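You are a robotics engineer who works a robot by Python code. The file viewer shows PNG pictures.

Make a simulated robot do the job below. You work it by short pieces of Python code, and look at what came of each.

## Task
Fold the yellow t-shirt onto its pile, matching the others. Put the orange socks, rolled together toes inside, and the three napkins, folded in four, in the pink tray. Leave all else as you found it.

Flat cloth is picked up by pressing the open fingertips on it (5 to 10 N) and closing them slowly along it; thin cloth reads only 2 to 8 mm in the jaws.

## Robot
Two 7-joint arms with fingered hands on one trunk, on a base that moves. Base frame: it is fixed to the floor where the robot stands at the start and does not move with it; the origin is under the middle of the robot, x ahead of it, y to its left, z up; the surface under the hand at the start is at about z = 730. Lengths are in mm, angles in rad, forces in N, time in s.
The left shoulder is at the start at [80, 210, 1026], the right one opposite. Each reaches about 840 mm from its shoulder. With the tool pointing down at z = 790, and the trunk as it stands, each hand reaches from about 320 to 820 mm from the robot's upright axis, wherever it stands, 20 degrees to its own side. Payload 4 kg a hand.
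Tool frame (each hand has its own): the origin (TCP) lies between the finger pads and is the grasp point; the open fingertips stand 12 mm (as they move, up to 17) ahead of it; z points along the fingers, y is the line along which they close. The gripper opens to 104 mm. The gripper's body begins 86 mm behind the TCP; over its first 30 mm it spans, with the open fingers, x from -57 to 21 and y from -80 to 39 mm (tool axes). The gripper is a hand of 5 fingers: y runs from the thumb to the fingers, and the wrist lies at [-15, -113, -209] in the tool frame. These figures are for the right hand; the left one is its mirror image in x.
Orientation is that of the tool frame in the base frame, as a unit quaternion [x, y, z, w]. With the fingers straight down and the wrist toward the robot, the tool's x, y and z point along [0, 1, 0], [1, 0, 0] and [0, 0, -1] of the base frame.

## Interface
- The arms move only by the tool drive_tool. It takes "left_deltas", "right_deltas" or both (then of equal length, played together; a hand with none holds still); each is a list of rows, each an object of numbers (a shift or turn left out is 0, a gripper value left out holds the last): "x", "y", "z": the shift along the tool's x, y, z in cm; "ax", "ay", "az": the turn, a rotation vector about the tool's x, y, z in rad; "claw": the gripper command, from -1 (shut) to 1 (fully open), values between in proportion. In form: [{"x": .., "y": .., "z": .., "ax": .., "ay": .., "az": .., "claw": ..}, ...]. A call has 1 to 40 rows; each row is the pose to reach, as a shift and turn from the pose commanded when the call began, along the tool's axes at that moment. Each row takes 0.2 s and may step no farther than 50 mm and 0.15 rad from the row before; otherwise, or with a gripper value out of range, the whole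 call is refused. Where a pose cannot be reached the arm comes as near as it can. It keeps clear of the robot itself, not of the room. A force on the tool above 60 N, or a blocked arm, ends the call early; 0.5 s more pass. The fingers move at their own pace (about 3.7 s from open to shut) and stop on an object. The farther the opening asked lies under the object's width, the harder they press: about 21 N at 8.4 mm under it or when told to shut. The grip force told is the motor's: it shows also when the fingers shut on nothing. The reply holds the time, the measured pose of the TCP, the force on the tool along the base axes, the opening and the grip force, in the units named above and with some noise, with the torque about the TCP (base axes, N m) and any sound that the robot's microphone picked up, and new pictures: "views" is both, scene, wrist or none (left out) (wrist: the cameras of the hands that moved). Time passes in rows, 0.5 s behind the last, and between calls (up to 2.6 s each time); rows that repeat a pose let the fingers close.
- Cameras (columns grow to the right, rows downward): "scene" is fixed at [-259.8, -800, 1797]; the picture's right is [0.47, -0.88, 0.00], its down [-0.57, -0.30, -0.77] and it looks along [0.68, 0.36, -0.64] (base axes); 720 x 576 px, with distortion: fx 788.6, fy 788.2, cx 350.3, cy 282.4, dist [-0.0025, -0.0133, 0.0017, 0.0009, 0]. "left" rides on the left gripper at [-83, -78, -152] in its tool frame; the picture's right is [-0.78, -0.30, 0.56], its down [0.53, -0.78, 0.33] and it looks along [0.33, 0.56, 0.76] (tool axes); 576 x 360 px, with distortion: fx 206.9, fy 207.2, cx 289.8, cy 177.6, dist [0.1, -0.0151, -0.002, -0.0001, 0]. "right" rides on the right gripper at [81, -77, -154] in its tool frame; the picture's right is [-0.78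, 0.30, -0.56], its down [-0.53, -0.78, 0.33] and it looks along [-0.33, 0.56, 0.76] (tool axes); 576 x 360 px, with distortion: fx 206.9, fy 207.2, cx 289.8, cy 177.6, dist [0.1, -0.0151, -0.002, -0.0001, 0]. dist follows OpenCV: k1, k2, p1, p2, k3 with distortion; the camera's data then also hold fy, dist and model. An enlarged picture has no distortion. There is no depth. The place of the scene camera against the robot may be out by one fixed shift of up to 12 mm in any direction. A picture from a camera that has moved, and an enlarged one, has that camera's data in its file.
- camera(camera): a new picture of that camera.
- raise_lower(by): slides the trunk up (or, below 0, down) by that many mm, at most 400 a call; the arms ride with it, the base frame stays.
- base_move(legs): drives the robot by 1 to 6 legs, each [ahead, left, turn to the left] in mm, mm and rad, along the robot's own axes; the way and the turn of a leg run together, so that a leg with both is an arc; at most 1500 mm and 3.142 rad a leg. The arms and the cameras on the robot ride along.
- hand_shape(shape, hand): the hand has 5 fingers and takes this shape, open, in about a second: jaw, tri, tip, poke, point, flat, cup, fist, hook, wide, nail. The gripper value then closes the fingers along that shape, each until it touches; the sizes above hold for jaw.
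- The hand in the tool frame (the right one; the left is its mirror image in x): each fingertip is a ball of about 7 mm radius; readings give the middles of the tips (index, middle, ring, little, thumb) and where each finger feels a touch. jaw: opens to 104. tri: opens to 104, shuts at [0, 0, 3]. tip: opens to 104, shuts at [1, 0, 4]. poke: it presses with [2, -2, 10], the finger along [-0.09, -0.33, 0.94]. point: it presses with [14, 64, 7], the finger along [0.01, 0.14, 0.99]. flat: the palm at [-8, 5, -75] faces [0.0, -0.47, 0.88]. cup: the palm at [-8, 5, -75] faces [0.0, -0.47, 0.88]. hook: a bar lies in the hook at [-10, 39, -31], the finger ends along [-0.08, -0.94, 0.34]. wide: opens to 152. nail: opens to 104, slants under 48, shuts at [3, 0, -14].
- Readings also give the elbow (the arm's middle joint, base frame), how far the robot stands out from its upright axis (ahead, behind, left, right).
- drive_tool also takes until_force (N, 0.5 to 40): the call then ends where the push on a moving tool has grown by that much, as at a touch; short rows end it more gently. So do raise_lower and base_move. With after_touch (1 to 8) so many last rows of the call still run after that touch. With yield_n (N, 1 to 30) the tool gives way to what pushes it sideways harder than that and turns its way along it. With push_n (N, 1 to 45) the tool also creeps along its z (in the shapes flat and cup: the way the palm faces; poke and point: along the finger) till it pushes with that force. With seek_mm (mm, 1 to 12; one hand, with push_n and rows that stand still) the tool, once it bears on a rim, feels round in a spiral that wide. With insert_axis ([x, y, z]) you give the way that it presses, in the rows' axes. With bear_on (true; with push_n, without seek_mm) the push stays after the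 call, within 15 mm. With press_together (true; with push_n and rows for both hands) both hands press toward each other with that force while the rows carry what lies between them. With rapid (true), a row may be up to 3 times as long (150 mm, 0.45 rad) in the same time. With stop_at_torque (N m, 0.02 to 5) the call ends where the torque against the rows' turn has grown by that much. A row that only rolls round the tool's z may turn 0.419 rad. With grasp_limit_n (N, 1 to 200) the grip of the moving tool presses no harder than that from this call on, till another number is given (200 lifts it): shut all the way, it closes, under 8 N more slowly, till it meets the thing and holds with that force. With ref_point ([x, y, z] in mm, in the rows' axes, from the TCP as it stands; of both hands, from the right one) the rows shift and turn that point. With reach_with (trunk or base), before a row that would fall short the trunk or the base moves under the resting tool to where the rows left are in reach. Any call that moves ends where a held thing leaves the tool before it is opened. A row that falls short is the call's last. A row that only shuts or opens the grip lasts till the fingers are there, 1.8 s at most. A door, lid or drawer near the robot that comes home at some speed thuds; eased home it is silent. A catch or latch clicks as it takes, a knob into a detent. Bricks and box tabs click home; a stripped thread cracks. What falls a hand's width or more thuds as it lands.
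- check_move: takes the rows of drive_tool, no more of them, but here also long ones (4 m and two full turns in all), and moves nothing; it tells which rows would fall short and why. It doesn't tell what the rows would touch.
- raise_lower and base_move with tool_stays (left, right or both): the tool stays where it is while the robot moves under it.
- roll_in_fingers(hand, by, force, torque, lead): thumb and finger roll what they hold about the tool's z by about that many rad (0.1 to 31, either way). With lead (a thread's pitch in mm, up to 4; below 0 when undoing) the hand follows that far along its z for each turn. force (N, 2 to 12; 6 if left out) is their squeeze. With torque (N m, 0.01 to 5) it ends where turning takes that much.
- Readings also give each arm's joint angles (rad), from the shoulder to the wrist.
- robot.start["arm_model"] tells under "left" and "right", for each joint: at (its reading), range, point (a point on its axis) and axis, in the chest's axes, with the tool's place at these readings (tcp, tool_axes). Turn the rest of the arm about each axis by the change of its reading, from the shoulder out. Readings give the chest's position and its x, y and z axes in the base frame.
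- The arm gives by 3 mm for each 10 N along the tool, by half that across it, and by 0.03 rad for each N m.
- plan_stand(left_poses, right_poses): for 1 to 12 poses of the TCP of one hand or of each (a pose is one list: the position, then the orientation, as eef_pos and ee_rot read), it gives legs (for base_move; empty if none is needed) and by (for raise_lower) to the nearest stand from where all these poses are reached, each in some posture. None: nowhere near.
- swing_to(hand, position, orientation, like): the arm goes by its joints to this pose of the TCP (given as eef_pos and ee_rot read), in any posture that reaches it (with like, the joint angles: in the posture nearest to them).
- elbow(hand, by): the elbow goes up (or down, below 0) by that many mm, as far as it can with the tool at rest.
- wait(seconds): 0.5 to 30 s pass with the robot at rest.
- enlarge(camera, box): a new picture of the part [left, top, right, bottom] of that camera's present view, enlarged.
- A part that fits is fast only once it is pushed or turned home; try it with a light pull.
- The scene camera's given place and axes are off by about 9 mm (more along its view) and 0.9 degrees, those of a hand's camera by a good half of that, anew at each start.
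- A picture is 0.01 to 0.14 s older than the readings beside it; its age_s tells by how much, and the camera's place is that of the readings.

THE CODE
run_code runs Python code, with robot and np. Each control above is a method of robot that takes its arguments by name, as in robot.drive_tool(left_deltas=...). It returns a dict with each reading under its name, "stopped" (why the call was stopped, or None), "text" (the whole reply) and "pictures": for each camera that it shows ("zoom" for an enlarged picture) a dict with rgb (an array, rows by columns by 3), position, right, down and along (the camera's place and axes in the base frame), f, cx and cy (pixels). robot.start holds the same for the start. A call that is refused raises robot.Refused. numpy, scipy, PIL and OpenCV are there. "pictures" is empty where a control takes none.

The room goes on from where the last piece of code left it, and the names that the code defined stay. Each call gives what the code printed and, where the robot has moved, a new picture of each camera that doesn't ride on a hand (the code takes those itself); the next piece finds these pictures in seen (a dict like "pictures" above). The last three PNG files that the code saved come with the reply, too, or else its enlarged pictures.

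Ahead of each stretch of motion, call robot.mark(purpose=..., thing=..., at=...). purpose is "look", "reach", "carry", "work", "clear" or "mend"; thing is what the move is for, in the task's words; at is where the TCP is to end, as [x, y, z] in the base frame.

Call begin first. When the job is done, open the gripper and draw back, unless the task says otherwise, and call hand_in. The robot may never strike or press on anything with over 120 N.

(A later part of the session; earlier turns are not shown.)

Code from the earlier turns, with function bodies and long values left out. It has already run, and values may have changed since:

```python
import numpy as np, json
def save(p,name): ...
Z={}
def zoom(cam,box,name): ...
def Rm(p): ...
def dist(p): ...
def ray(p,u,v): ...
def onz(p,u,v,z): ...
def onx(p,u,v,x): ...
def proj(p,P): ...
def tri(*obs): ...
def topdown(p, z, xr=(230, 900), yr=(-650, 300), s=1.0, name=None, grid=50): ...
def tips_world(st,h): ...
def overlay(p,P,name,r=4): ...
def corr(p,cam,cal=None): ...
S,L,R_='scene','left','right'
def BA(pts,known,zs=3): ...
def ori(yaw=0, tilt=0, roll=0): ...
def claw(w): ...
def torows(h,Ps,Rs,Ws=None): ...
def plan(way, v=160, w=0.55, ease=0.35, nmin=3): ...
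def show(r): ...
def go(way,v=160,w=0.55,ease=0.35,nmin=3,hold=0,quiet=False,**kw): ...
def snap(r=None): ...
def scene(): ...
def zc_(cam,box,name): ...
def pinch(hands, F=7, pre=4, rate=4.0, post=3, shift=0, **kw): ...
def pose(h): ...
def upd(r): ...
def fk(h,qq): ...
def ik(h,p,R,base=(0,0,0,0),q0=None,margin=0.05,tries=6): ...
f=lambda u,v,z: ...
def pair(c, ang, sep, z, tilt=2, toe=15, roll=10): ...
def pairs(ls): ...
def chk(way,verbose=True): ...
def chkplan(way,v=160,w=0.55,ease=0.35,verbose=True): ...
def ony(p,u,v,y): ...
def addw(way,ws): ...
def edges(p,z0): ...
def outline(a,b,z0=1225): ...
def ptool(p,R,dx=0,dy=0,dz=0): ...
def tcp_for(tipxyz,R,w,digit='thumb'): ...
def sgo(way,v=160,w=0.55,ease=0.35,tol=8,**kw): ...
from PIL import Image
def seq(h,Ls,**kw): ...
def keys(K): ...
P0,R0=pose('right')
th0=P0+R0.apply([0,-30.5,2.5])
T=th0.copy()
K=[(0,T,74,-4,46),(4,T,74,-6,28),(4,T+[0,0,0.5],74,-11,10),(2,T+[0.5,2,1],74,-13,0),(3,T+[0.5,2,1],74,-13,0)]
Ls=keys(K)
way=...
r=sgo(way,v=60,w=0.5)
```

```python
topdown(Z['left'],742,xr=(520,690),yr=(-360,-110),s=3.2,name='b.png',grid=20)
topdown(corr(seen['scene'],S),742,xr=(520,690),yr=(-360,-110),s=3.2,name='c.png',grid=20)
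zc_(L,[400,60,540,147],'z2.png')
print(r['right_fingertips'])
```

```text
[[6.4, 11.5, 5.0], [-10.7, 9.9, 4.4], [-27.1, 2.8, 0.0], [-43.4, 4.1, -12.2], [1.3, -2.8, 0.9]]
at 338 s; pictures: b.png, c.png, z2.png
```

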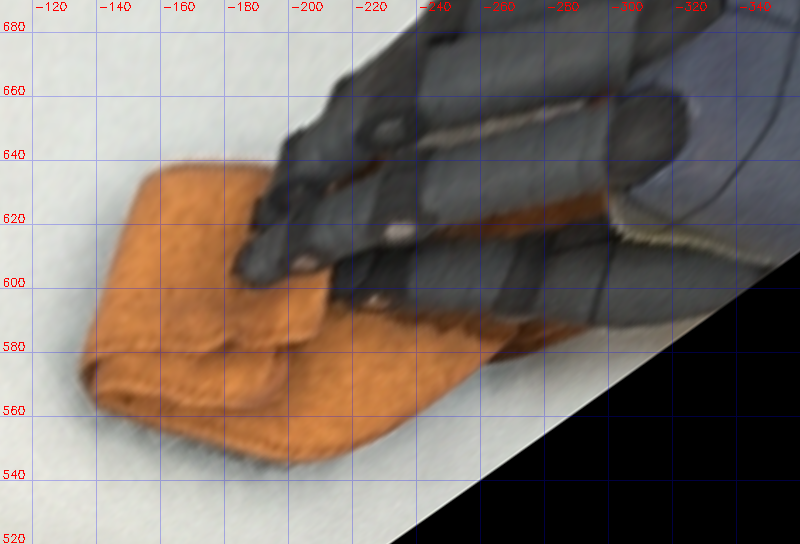

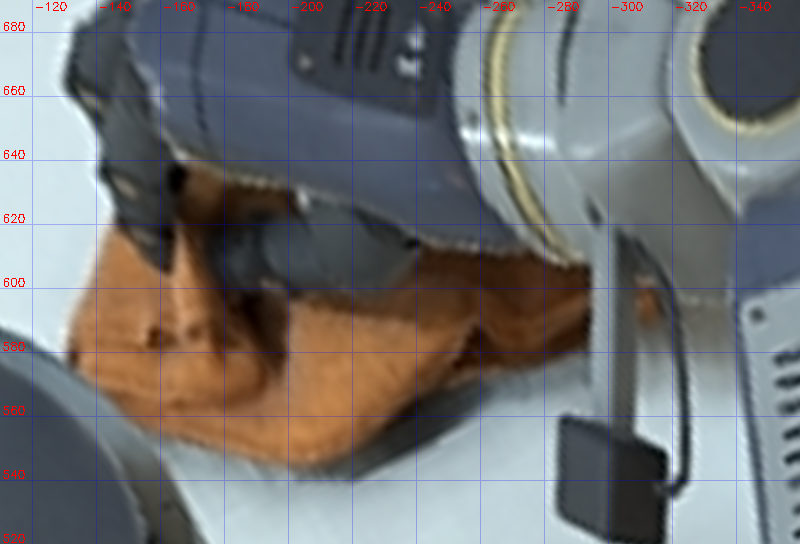

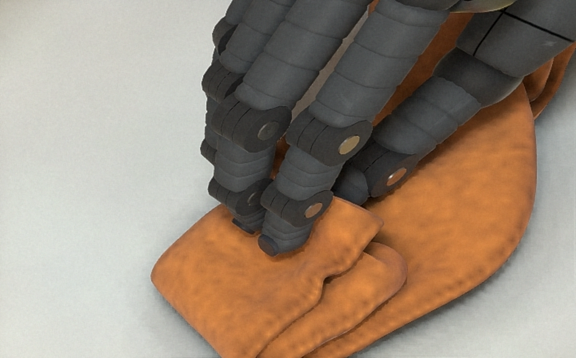

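```python
P0,R0=pose('right'); th0=P0+R0.apply([0,-7.5,2.5]); print(th0)
u=np.array([np.cos(np.radians(76)),np.sin(np.radians(76)),0])
T0=th0+[0,0,1.5]
K=[(0,th0,77,42,0),(3,T0,77,41,15),(3,T0-22*u+[0,0,6],77,34,30),(2,T0-26*u+[0,0,22],76,22,41),(4,[595,-180,776],74,-7,58),(1,[595,-180,776],74,-7,58)]
Ls=keys(K)
robot.mark(purpose='reach',thing='orange socks',at=[float(v) for v in Ls[-1][0]])
r=seq('right',Ls)
snap()
zc_(R_,[170,170,378,300],'z3.png')
zc_(L,[390,70,530,157],'z2.png')
zc_(S,[225,310,345,406],'z1.png')
```

```text
[ 594.35 -192.71  753.42]
t=341.3 stopped=None
 left p=[520.5, 60.5, 950.2] F=[0.1, -0.6, -2.2] w=53.5 f=0.0 elbow=[372.0, -174.0, 1051.0]
 right p=[605.1, -144.6, 773.3] F=[-0.1, -0.1, 0.7] w=56.3 f=0.0 elbow=[413.0, -464.0, 932.0]
at 341 s; pictures: scene, z3.png, z2.png, z1.png
```

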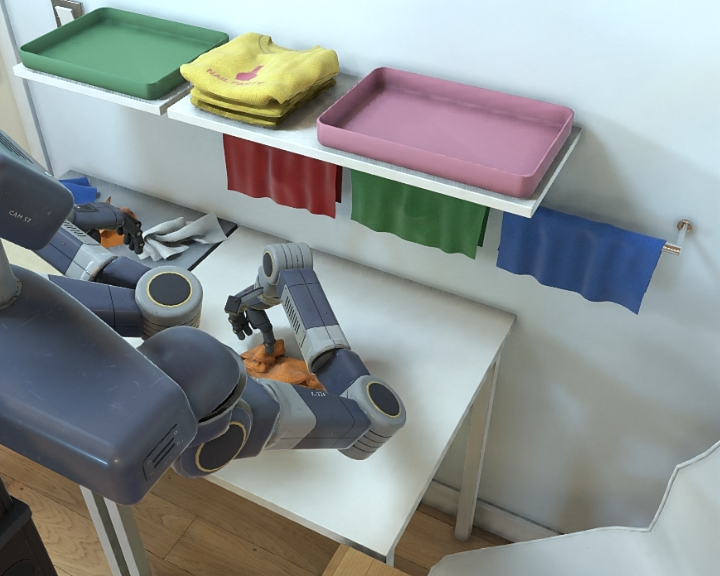

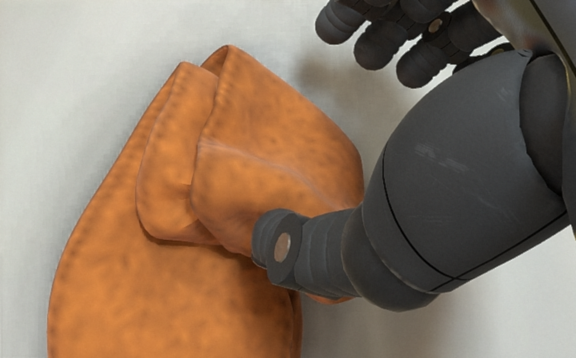

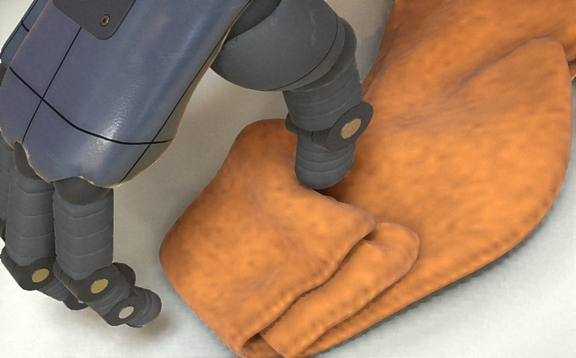

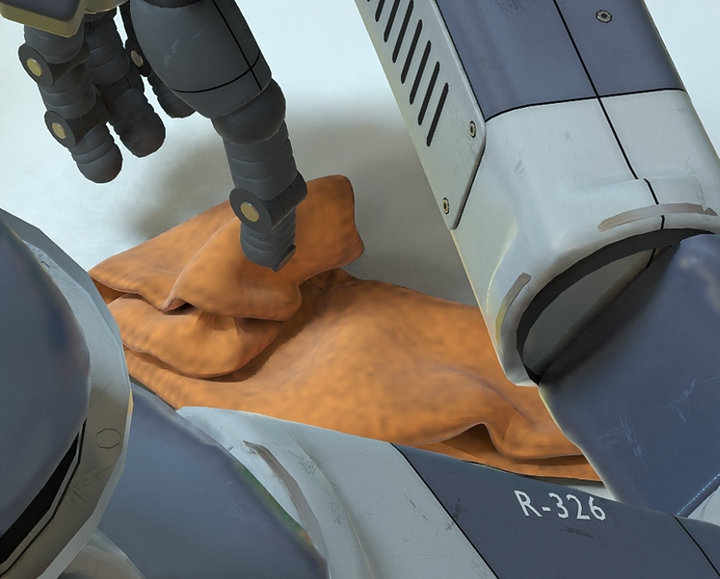

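```python
topdown(Z['left'],742,xr=(520,690),yr=(-360,-110),s=3.2,name='b.png',grid=20)
topdown(Z['right'],742,xr=(520,690),yr=(-360,-110),s=3.2,name='c.png',grid=20)
a,b,c=Z['z1.png'],Z['z2.png'],Z['z3.png']
print('outer front-left',tri((a,290,317),(b,373,228),(c,222,243)))
print('outer rear-left',tri((a,89,272),(c,228,46)))
print('inner front-left',tri((a,205,376),(b,418,250),(c,145,232)))
print('right front',tri((a,346,178),(b,250,122)))
```

```text
Traceback (most recent call last):
  File "code131", line 4, in <module>
    print('outer front-left',tri((a,290,317),(b,373,228),(c,222,243)))
                             ~~~^^^^^^^^^^^^^^^^^^^^^^^^^^^^^^^^^^^^^
  File "code3", line 26, in tri
    o,d=ray(p,u,v); M=np.eye(3)-np.outer(d,d); A+=M;b+=M@o; rs.append((o,M))
        ~~~^^^^^^^
  File "code3", line 9, in ray
    pt=cv2.undistortPointsIter(np.array([[[u,v]]],float),K(p),dist(p),None,None,(cv2.TERM_CRITERIA_COUNT|cv2.TERM_CRITERIA_EPS,100,1e-9))[0,0]
                                                         ~^^^
TypeError: 'list' object is not callable
at 341 s; pictures: b.png, c.png
```

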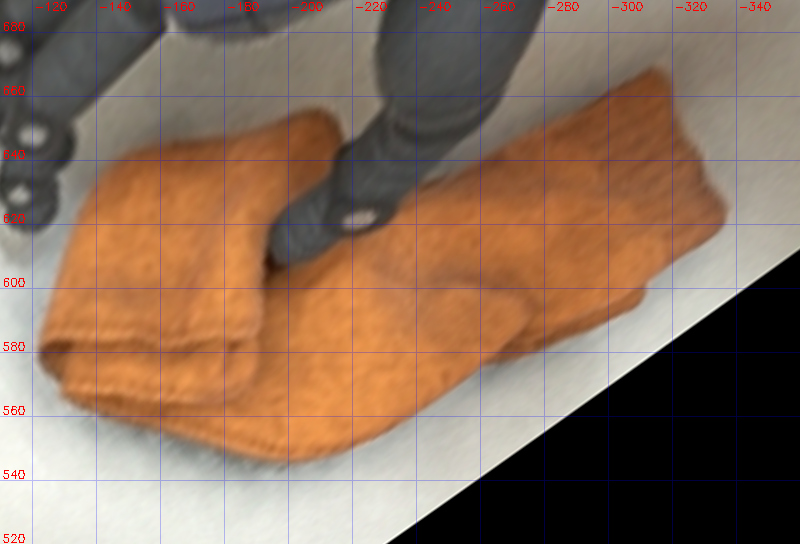

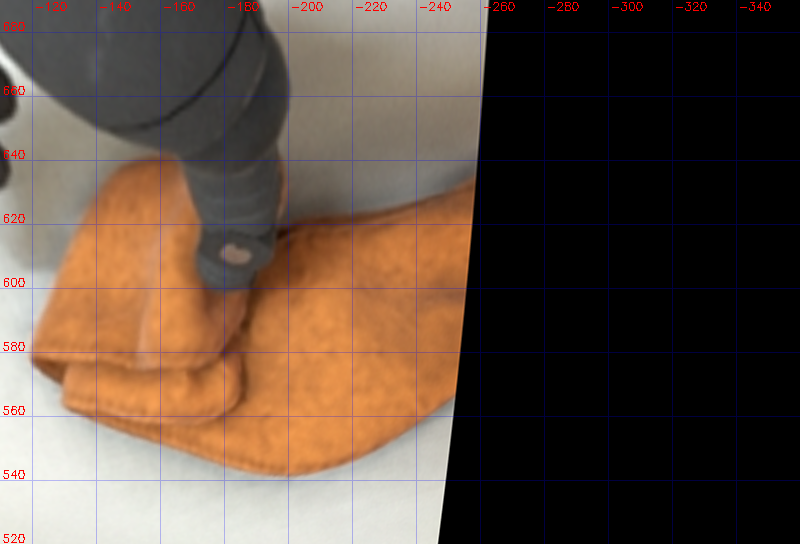

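```python
def K(p): return np.array([[p['f'],0,p['cx']],[0,p.get('fy',p['f']),p['cy']],[0,0,1.]])
print('outer front-left',tri((Z['z1.png'],290,317),(Z['z2.png'],373,228),(Z['z3.png'],222,243)))
P0,R0=pose('right'); th0=P0+R0.apply([0,-36.5,2.5]); print(th0)
Tp=np.array([598,-171,745.5])
KK=[(0,th0,74,-7,58),(2,[598,-171,762],72,-6,54),(2,Tp,72,-5.5,52),(1,Tp,72,-5.5,52),(5,Tp,72,-8,30),(4,Tp+[0,0,1],72,-15,11),(2,Tp+[0.5,2,2],72,-17,0),(3,Tp+[0.5,2,2],72,-17,0)]
Ls=keys(KK)
for p_,R1,w_ in Ls[::2]: print(p_,round(w_,1),p_+R1.apply([-2,w_/2+7.5,3.7]))
robot.mark(purpose='work',thing='orange socks',at=[float(v) for v in Ls[-1][0]])
r=seq('right',Ls)
print(r['right_fingertips'])
snap()
zc_(R_,[190,150,366,260],'z3.png')
zc_(L,[380,70,520,157],'z2.png')
zc_(S,[225,310,345,406],'z1.png')
```

```text
outer front-left (array([ 587.9, -186.1,  745.5]), [6.3, 5.8, 1.8])
[ 594.95 -179.68  775.46]
[ 606.87 -141.34  767.19] 56.0 [ 618.97 -108.6   759.5 ]
[ 608.53 -138.59  752.83] 53.0 [ 620.77 -107.39  745.74]
[ 608.38 -139.06  744.78] 52.0 [ 620.48 -108.3   737.88]
[ 607.02 -143.23  744.69] 43.2 [ 617.73 -116.75  737.72]
[ 605.67 -147.4   744.75] 34.4 [ 614.99 -125.19  737.86]
[ 604.26 -151.73  744.81] 25.2 [ 612.1  -134.08  737.75]
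[ 602.8  -156.22  745.16] 15.8 [ 609.07 -143.41  738.03]
[ 601.51 -159.97  746.58] 5.5 [ 606.14 -152.19  740.2 ]
[ 600.94 -161.48  747.7 ] 0.0 [ 604.73 -156.31  741.97]
[ 600.94 -161.48  747.7 ] 0.0 [ 604.73 -156.31  741.97]
t=345.6 stopped=None
 left p=[520.3, 60.0, 950.4] F=[0.4, -0.8, -1.6] w=53.5 f=0.0 elbow=[372.0, -174.0, 1051.0]
 right p=[600.7, -161.6, 748.3] F=[0.4, 0.6, -0.6] w=9.9 f=20.9 elbow=[424.0, -453.0, 941.0]
[[6.9, 12.9, 3.3], [-10.6, 13.0, 2.7], [-28.9, 7.5, 0.9], [-43.1, 9.6, -12.0], [1.1, -5.2, 1.0]]
at 346 s; pictures: scene, z3.png, z2.png, z1.png
```

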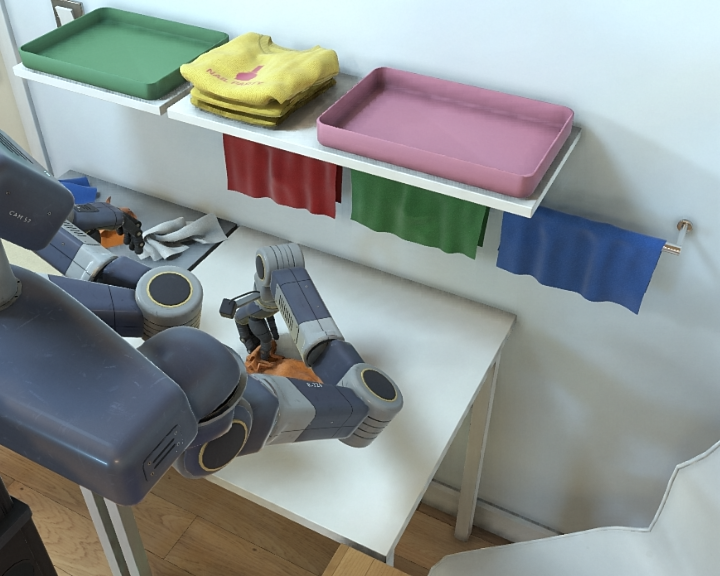

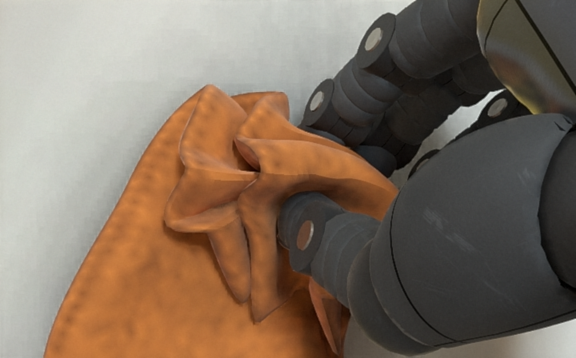

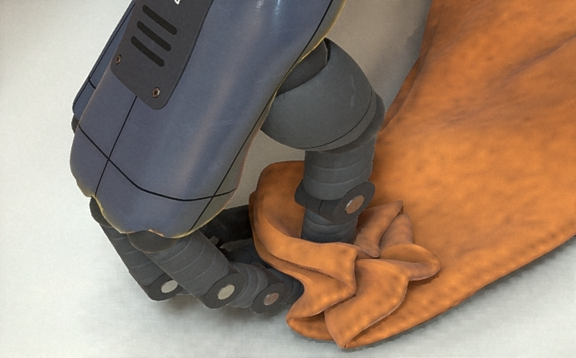

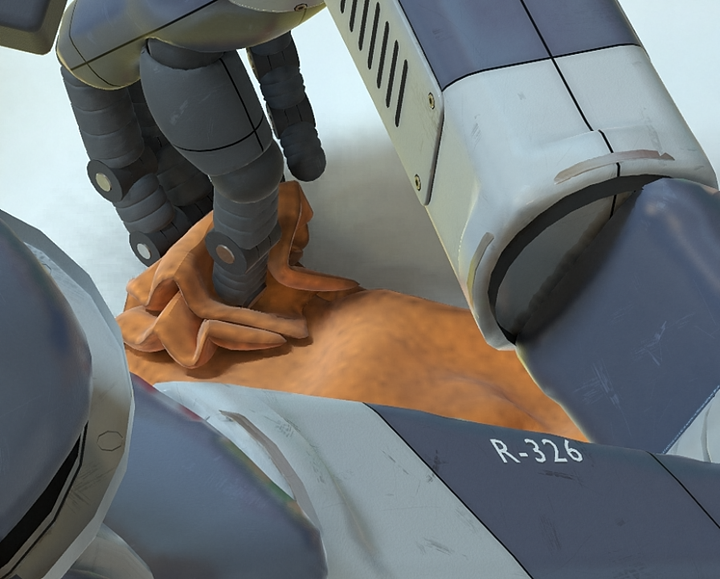

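```python
zc_(R_,[220,185,320,275],'z3.png')
zc_(S,[240,335,310,391],'z1.png')
topdown(Z['left'],740,xr=(520,690),yr=(-360,-110),s=3.2,name='b.png',grid=20)
```

```text
at 346 s; pictures: z3.png, z1.png, b.png
```

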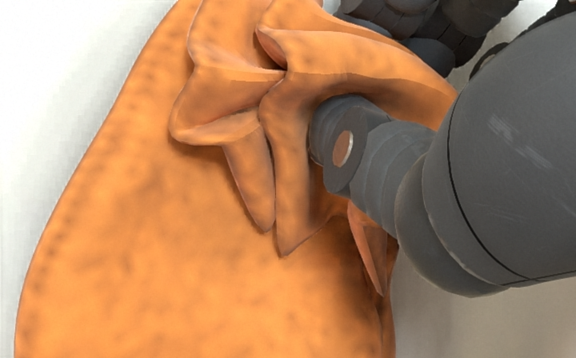

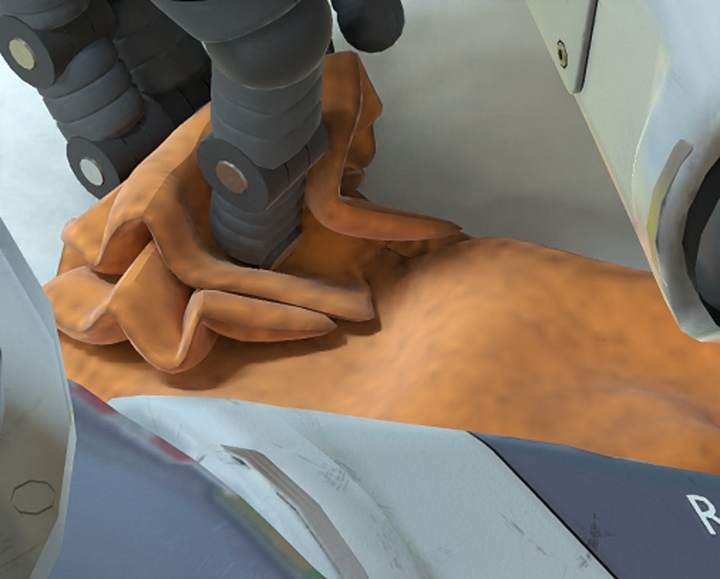

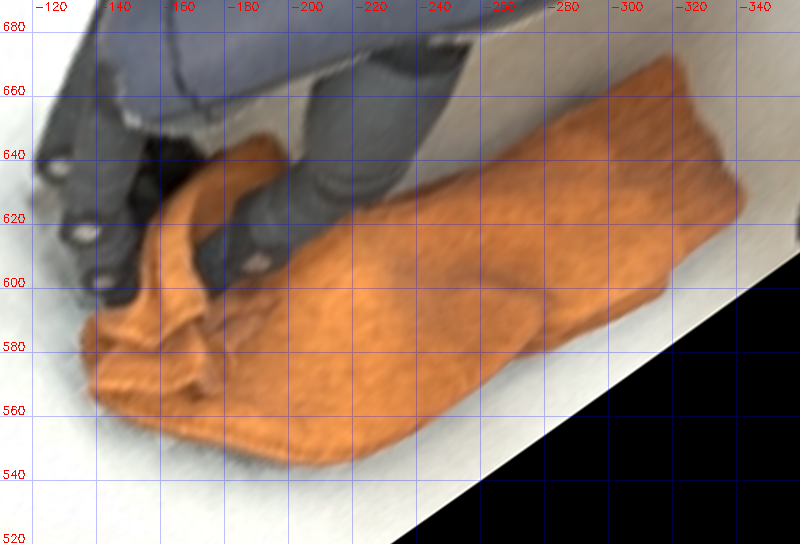

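```python
robot.mark(purpose='work',thing='orange socks',at=[597,-174,792])
way={'right':[(np.array([600,-164,770.]),ori(72,-3)),(np.array([597,-174,792.]),ori(73,15))]}
r=sgo(way,v=60,w=0.5)
print(r['right_fingertips'])
snap()
zc_(R_,[190,165,366,275],'z3.png')
zc_(L,[385,55,525,142],'z2.png')
zc_(S,[225,310,345,406],'z1.png')
```

```text
t=347.8 stopped=None
 left p=[520.4, 59.8, 950.5] F=[0.5, -0.7, -1.8] w=53.5 f=0.0 elbow=[373.0, -174.0, 1051.0]
 right p=[596.8, -174.2, 792.1] F=[-0.2, -0.8, 0.0] w=5.9 f=21.5 elbow=[326.0, -501.0, 877.0]
[[4.5, 14.4, 5.3], [-11.8, 13.0, 4.4], [-28.1, 6.2, 0.6], [-42.8, 6.7, -11.6], [0.1, -4.9, 1.0]]
at 348 s; pictures: scene, z3.png, z2.png, z1.png
```

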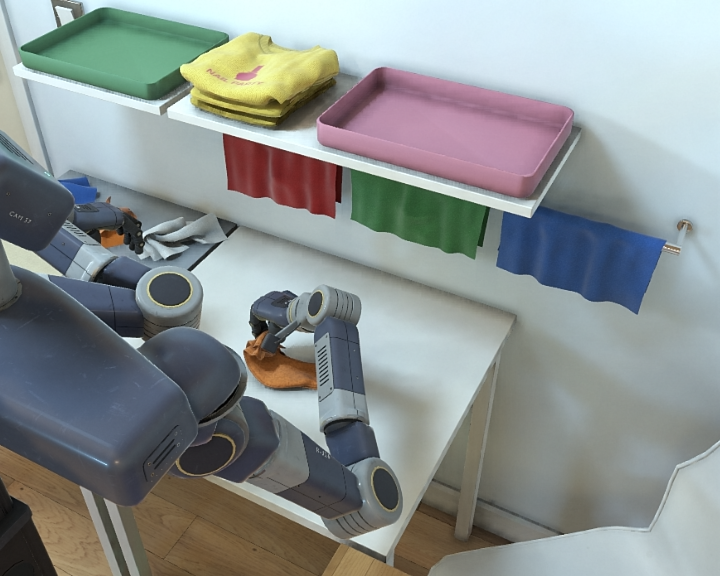

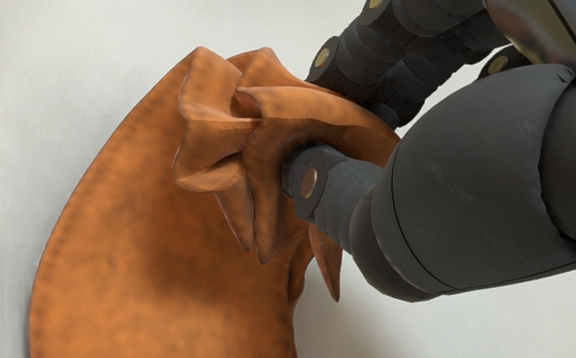

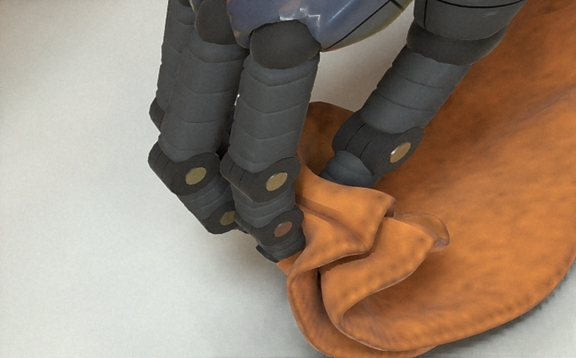

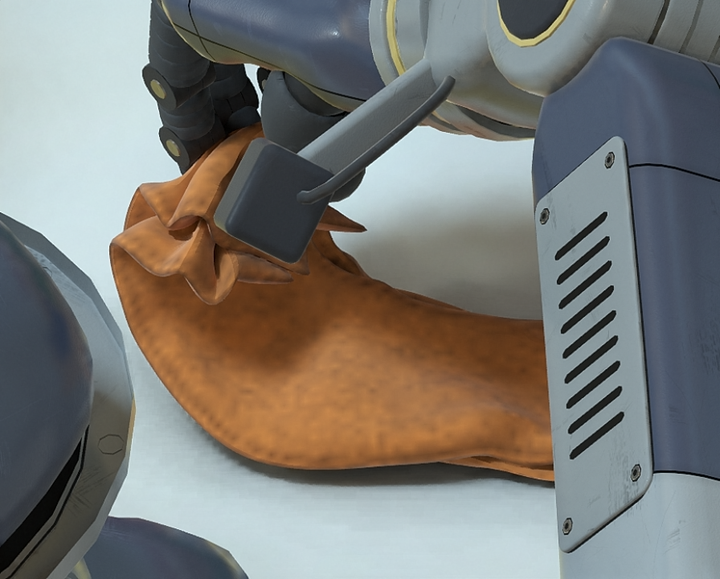

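```python
a,b,c=Z['z1.png'],Z['z2.png'],Z['z3.png']
P0,R0=pose('right')
for n,o in dict(outerL=((a,308,272),(c,262,262)),outerR=((a,365,229),(c,337,302)),inner=((a,290,279),(c,248,250)),innerLcorner=((a,212,303),(c,180,188)),bendin=((a,110,243),(c,200,47)),bendout=((a,140,184),(c,265,47))).items():
    X,e=tri(*o); print(n,X,e,R0.inv().apply(X-P0))
topdown(Z['left'],736,xr=(520,690),yr=(-360,-110),s=3.2,name='b.png',grid=20)
```

```text
outerL [ 583.1 -201.9  782.2] [1.4, 1.4] [  4.86 -32.04   1.58]
outerR [ 609.6 -206.6  778.2] [1.3, 1.3] [-21.83 -29.83   6.39]
inner [ 575.4 -201.3  786.4] [0.8, 0.8] [ 12.38 -32.6   -2.94]
innerLcorner [ 556.4 -188.1  787. ] [1.0, 1.0] [ 34.45 -25.72  -1.76]
bendin [ 559.8 -149.4  790.9] [0.6, 0.6] [42.71 11.94  4.37]
bendout [ 573.6 -151.6  802.8] [1.8, 1.8] [28.85 16.98 -6.57]
at 348 s; pictures: b.png
```

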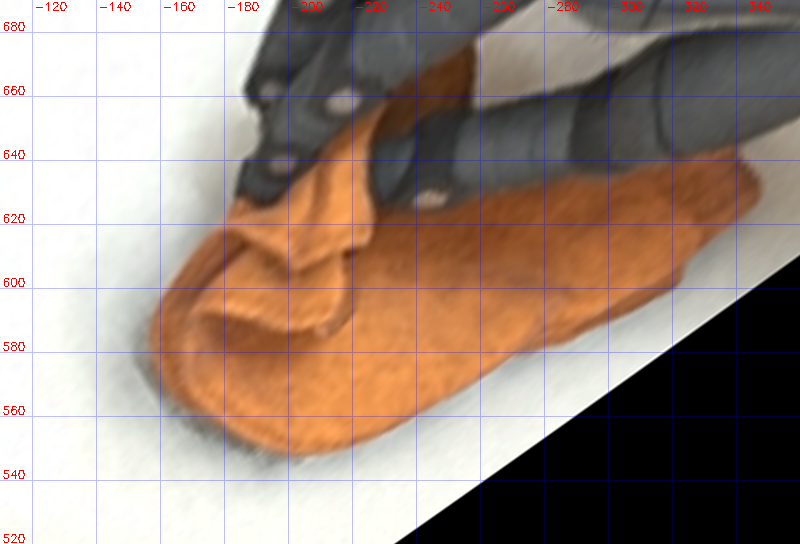

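```python
robot.mark(purpose='work',thing='orange socks',at=[600,-160,782])
way={'right':[(np.array([599,-166,788.]),ori(74,35)),(np.array([600,-160,782.]),ori(76,52))]}
r=sgo(way,v=60,w=0.5,grasp_limit_n=4)
print(r['right_fingertips'],r['right_joint angles'])
snap()
zc_(R_,[190,165,366,275],'z3.png')
zc_(L,[375,65,515,152],'z2.png')
zc_(S,[220,305,340,401],'z1.png')
```

```text
t=350.5 stopped=None
 left p=[520.3, 59.8, 950.5] F=[0.0, -0.7, -2.0] w=53.5 f=0.1 elbow=[373.0, -174.0, 1051.0]
 right p=[600.0, -160.1, 782.1] F=[-1.6, 1.0, 1.5] w=3.3 f=4.0 elbow=[261.0, -447.0, 826.0]
[[6.3, 10.9, 5.2], [-11.7, 11.2, 3.5], [-27.0, 3.5, 0.6], [-43.4, 6.2, -11.6], [0.1, -8.1, 3.6]] [0.721, 0.414, -0.953, 1.243, 1.918, -1.168, -1.649]
at 351 s; pictures: scene, z3.png, z2.png, z1.png
```

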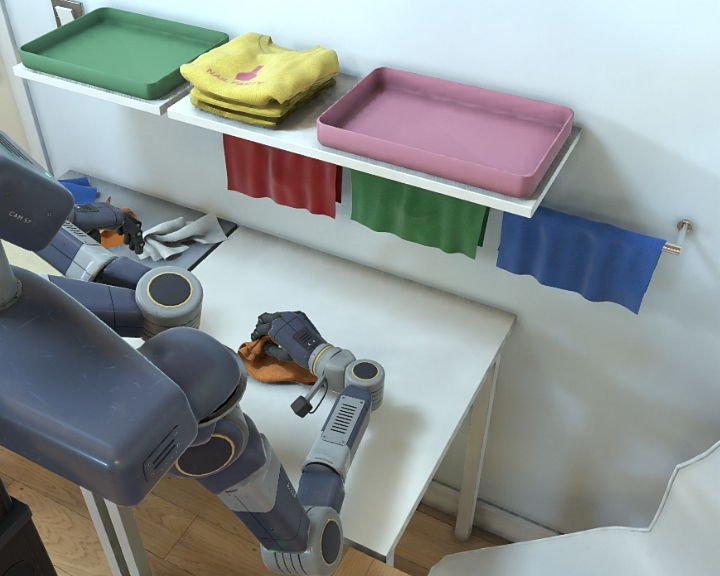

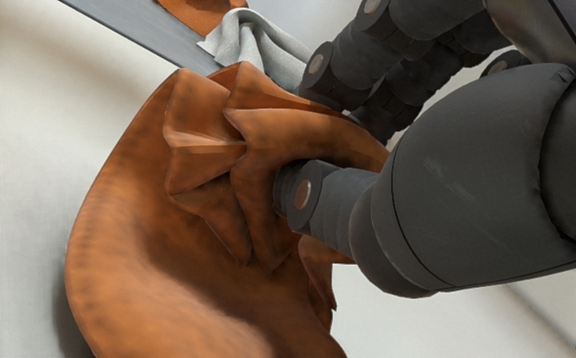

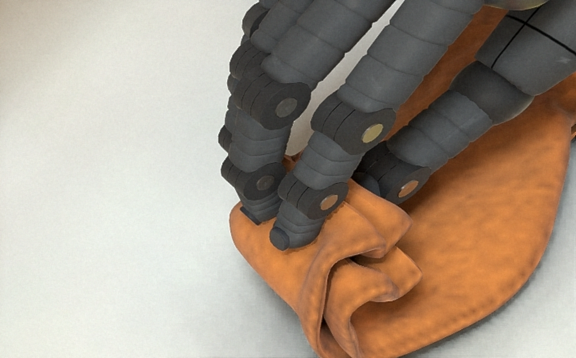

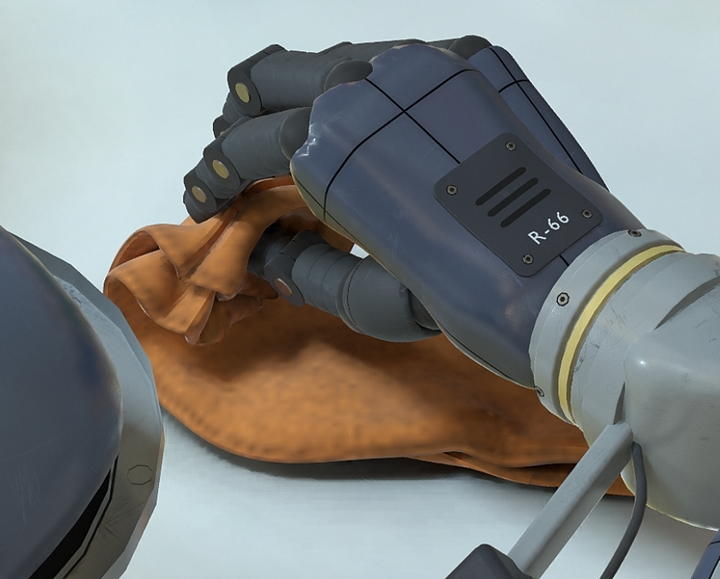

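```python
robot.mark(purpose='work',thing='orange socks',at=[593,-190,766])
way={'right':[(np.array([599,-163,768.]),ori(76,55)),(np.array([593,-190,766.]),ori(77,54))]}
r=sgo(way,v=50,w=0.5,until_force=8)
print(r['right_fingertips'],r['right_joint angles'])
snap()
zc_(R_,[190,165,366,275],'z3.png')
zc_(L,[395,55,535,142],'z2.png')
zc_(S,[225,310,345,406],'z1.png')
```

```text
t=352.8 stopped=None
 left p=[520.3, 59.8, 950.5] F=[0.2, -0.7, -1.9] w=53.5 f=0.1 elbow=[373.0, -174.0, 1051.0]
 right p=[593.0, -190.4, 765.7] F=[-2.0, -0.5, 0.3] w=3.3 f=4.0 elbow=[253.0, -449.0, 825.0]
[[6.3, 10.9, 5.2], [-11.7, 11.2, 3.5], [-27.0, 3.5, 0.6], [-43.4, 6.2, -11.6], [0.1, -8.1, 3.6]] [0.791, 0.403, -0.948, 1.168, 1.962, -1.278, -1.731]
at 353 s; pictures: scene, z3.png, z2.png, z1.png
```

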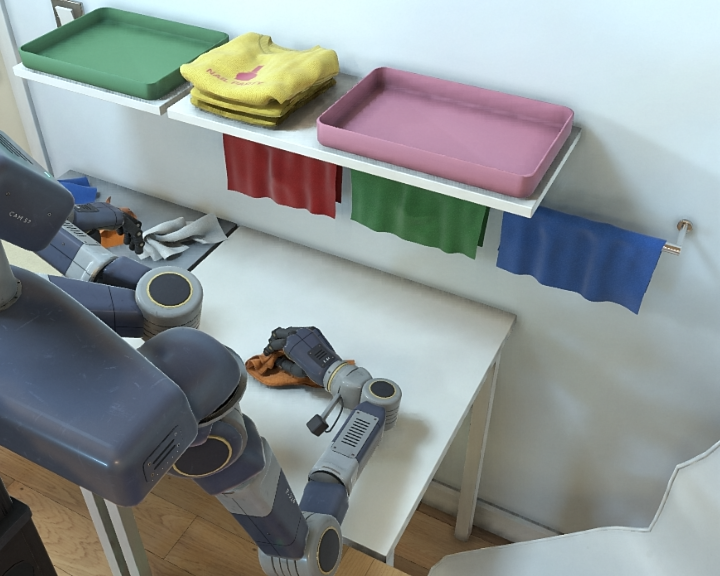

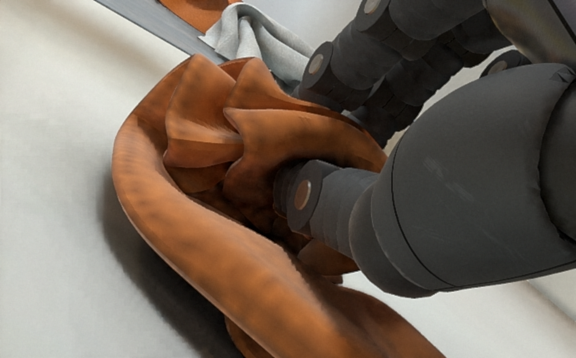

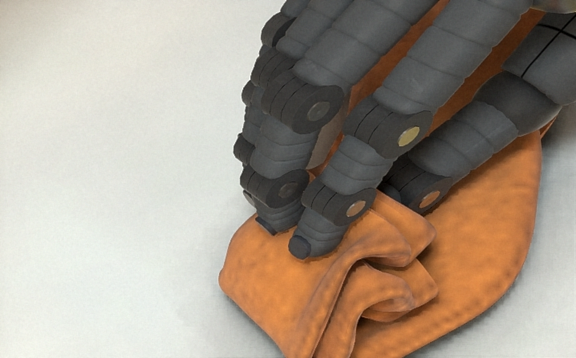

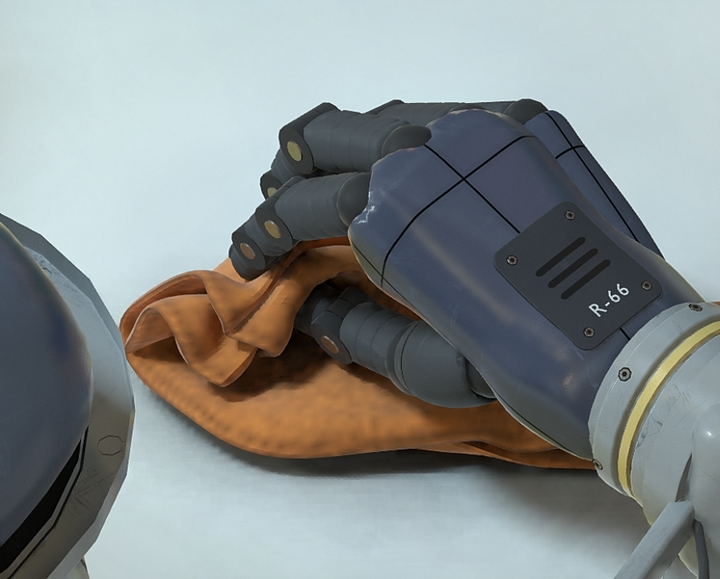

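```python
def bright(name,g=0.55):
    im=Z[name]['rgb'].astype(float)/255
    Image.fromarray((im**g*255).astype(np.uint8)).save(name)
zc_(R_,[225,190,315,255],'z3.png'); bright('z3.png')
zc_(S,[245,340,305,388],'z1.png'); bright('z1.png',0.7)
topdown(Z['left'],738,xr=(520,690),yr=(-360,-110),s=3.2,name='b.png',grid=20)
```

```text
at 353 s; pictures: z3.png, z1.png, b.png
```

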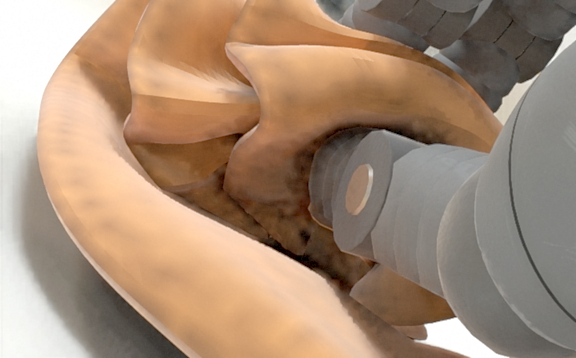

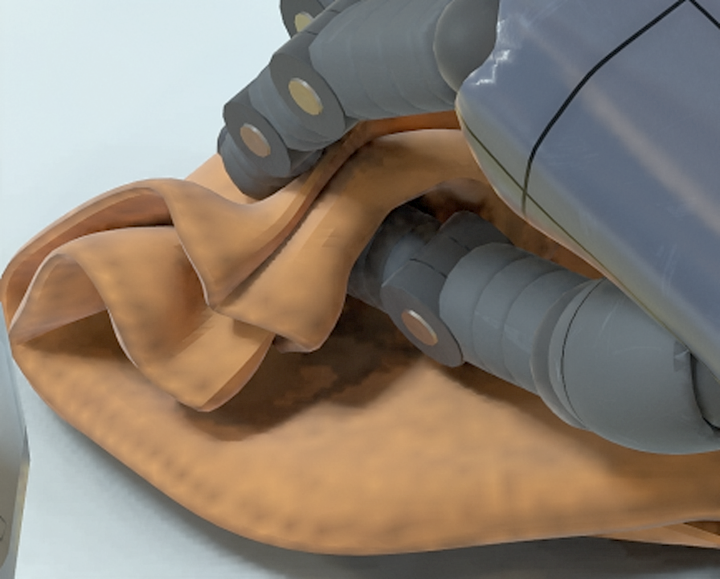

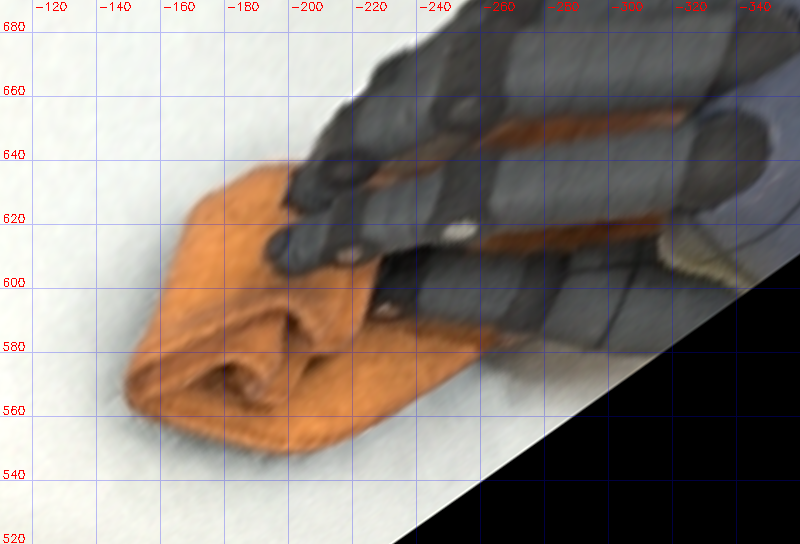

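```python
robot.mark(purpose='work',thing='orange socks',at=[589,-212,757])
way={'right':[(np.array([591,-202,762.]),ori(78,52)),(np.array([589,-212,757.]),ori(79,47))]}
r=sgo(way,v=50,w=0.5,until_force=8)
print(r['right_fingertips'],r['right_joint angles'])
snap()
zc_(R_,[200,160,344,250],'z3.png'); bright('z3.png',0.65)
zc_(S,[240,335,330,407],'z1.png'); bright('z1.png',0.75)
topdown(Z['left'],738,xr=(520,690),yr=(-360,-110),s=3.2,name='b.png',grid=20)
```

```text
t=354.4 stopped=None
 left p=[520.3, 59.7, 950.5] F=[0.2, -0.9, -1.9] w=53.5 f=0.1 elbow=[373.0, -174.0, 1051.0]
 right p=[589.1, -211.5, 756.8] F=[-0.6, 1.2, 0.0] w=3.3 f=4.1 elbow=[259.0, -463.0, 831.0]
[[6.3, 10.9, 5.2], [-11.7, 11.2, 3.5], [-27.0, 3.5, 0.6], [-43.4, 6.2, -11.6], [0.1, -9.6, 2.8]] [0.833, 0.454, -0.976, 1.19, 1.862, -1.321, -1.656]
at 355 s; pictures: scene, z3.png, z1.png, b.png
```

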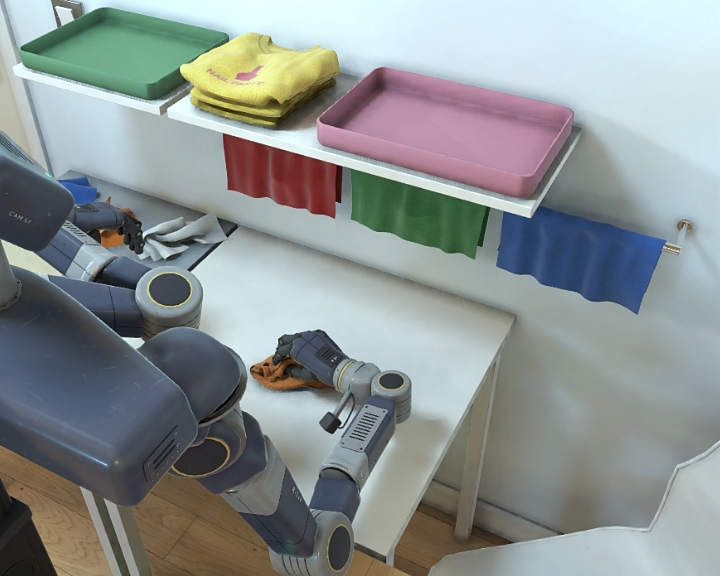

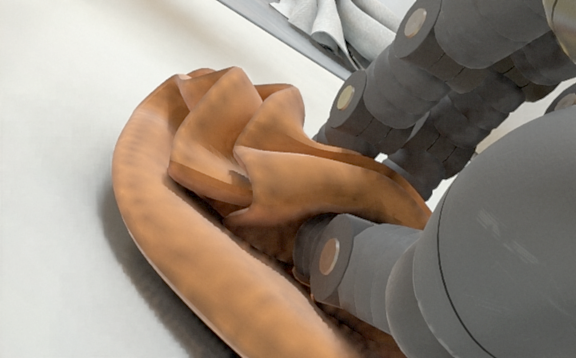

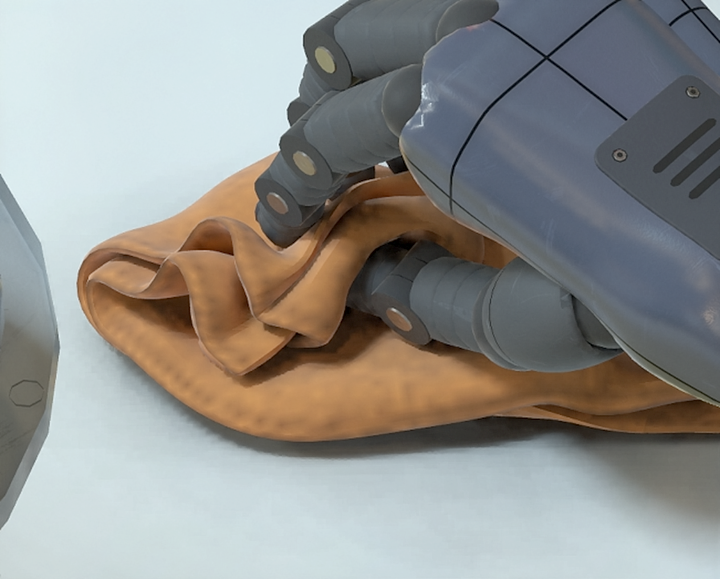

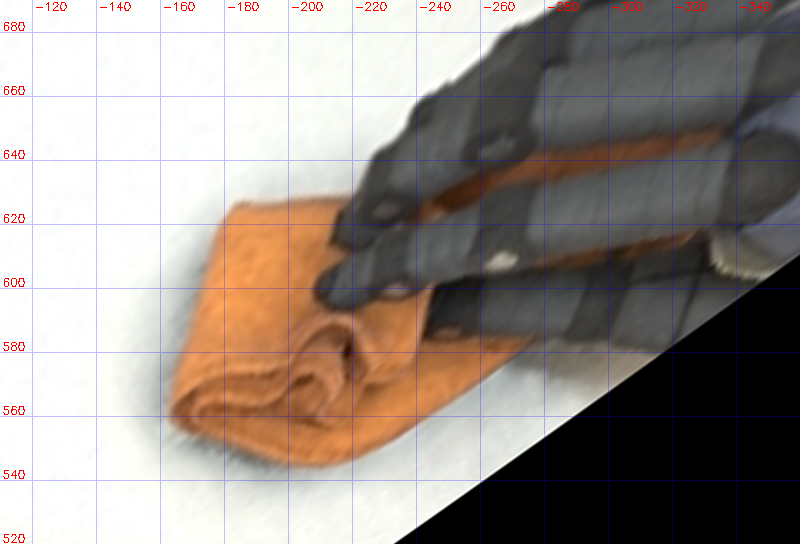

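```python
def keysf(KK):
    out=[]
    for a,b in zip(KK[:-1],KK[1:]):
        for i in range(1,b[0]+1):
            t=i/b[0]
            th=np.array(a[1],float)*(1-t)+np.array(b[1],float)*t
            yaw,tilt,w=[a[k]*(1-t)+b[k]*t for k in (2,3,4)]
            Rr=ori(yaw,tilt); out.append((np.array(tcp_for(th,Rr,max(w,0),'f')),Rr,w))
    return out
P0,R0=pose('right'); f0=P0+R0.apply([-2,10,3.7]); print(f0)
KK=[(0,f0,79,47,5),(3,[592,-206,761],79,30,17),(3,[591.5,-209,753],79,10,30),(2,[591.5,-209,747],79,-4,38),(1,[591.5,-209,747],79,-5,42)]
Ls=keysf(KK)
for p_,R1,w_ in Ls: print(p_,round(w_,1),p_+R1.apply([0,-w_/2-7.5,2.5]))
robot.mark(purpose='work',thing='orange socks',at=[float(v) for v in Ls[-1][0]])
r=seq('right',Ls,grasp_limit_n=200)
snap()
zc_(R_,[200,130,376,240],'z3.png'); bright('z3.png',0.75)
zc_(S,[230,325,340,413],'z1.png'); bright('z1.png',0.8)
zc_(L,[410,50,550,137],'z2.png')
```

```text
[ 592.84 -202.51  761.58]
[ 588.41 -214.53  756.24] 9.0 [ 587.01 -221.76  746.43]
[ 587.74 -217.74  756.04] 13.0 [ 585.84 -227.47  745.84]
[ 587.04 -221.04  756.2 ] 17.0 [ 584.63 -233.41  746.04]
[ 586.41 -224.43  754.54] 21.3 [ 583.41 -239.83  745.04]
[ 585.78 -227.78  753.38] 25.7 [ 582.2  -246.2   745.15]
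[ 585.19 -231.    752.74] 30.0 [ 581.04 -252.33  746.37]
[ 584.83 -232.83  752.41] 34.0 [ 580.19 -256.71  748.63]
[ 584.54 -234.31  752.54] 38.0 [ 579.46 -260.44  751.89]
[ 584.18 -236.17  753.17] 42.0 [ 578.72 -264.26  753.16]
t=356.6 stopped=None
 left p=[520.0, 59.9, 950.5] F=[0.4, -0.8, -2.0] w=53.5 f=0.1 elbow=[372.0, -174.0, 1051.0]
 right p=[584.0, -235.6, 755.5] F=[-0.1, 1.9, 5.4] w=43.6 f=0.1 elbow=[351.0, -515.0, 903.0]
at 357 s; pictures: scene, z3.png, z1.png, z2.png
```

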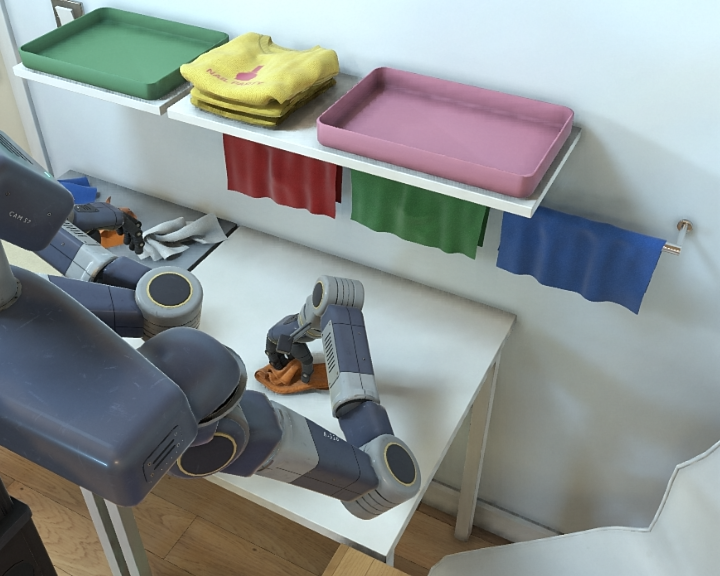

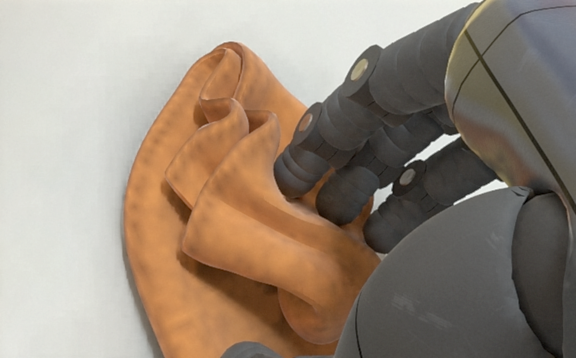

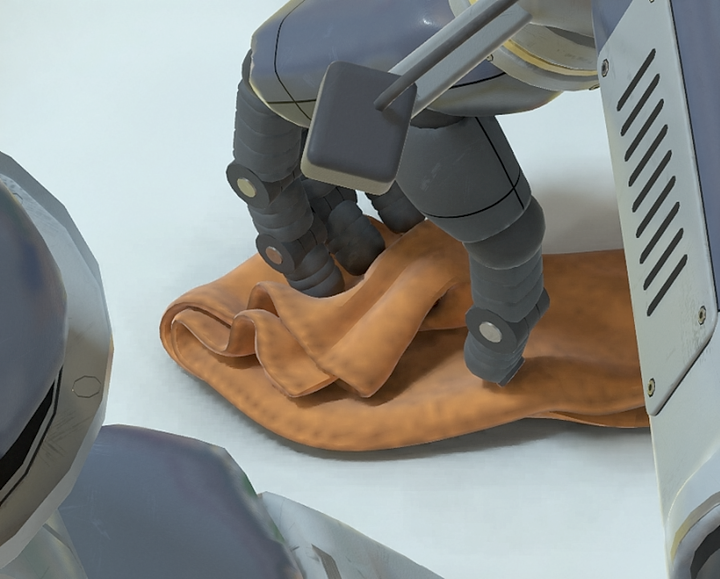

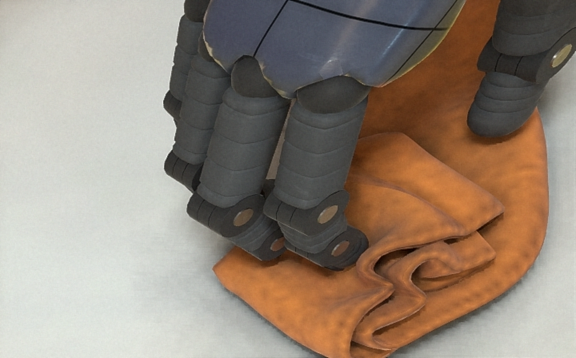

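```python
topdown(Z['left'],744,xr=(520,690),yr=(-360,-110),s=3.2,name='b.png',grid=20)
topdown(Z['right'],744,xr=(520,690),yr=(-360,-110),s=3.2,name='c.png',grid=20)
zc_(R_,[215,175,335,265],'z3.png'); bright('z3.png',0.65)
print(r['right_fingertips'])
```

```text
[[6.0, 30.2, 3.5], [-11.1, 29.9, 3.6], [-26.3, 27.8, -0.5], [-42.9, 30.4, -11.8], [-0.1, -29.4, 3.0]]
at 357 s; pictures: b.png, c.png, z3.png
```

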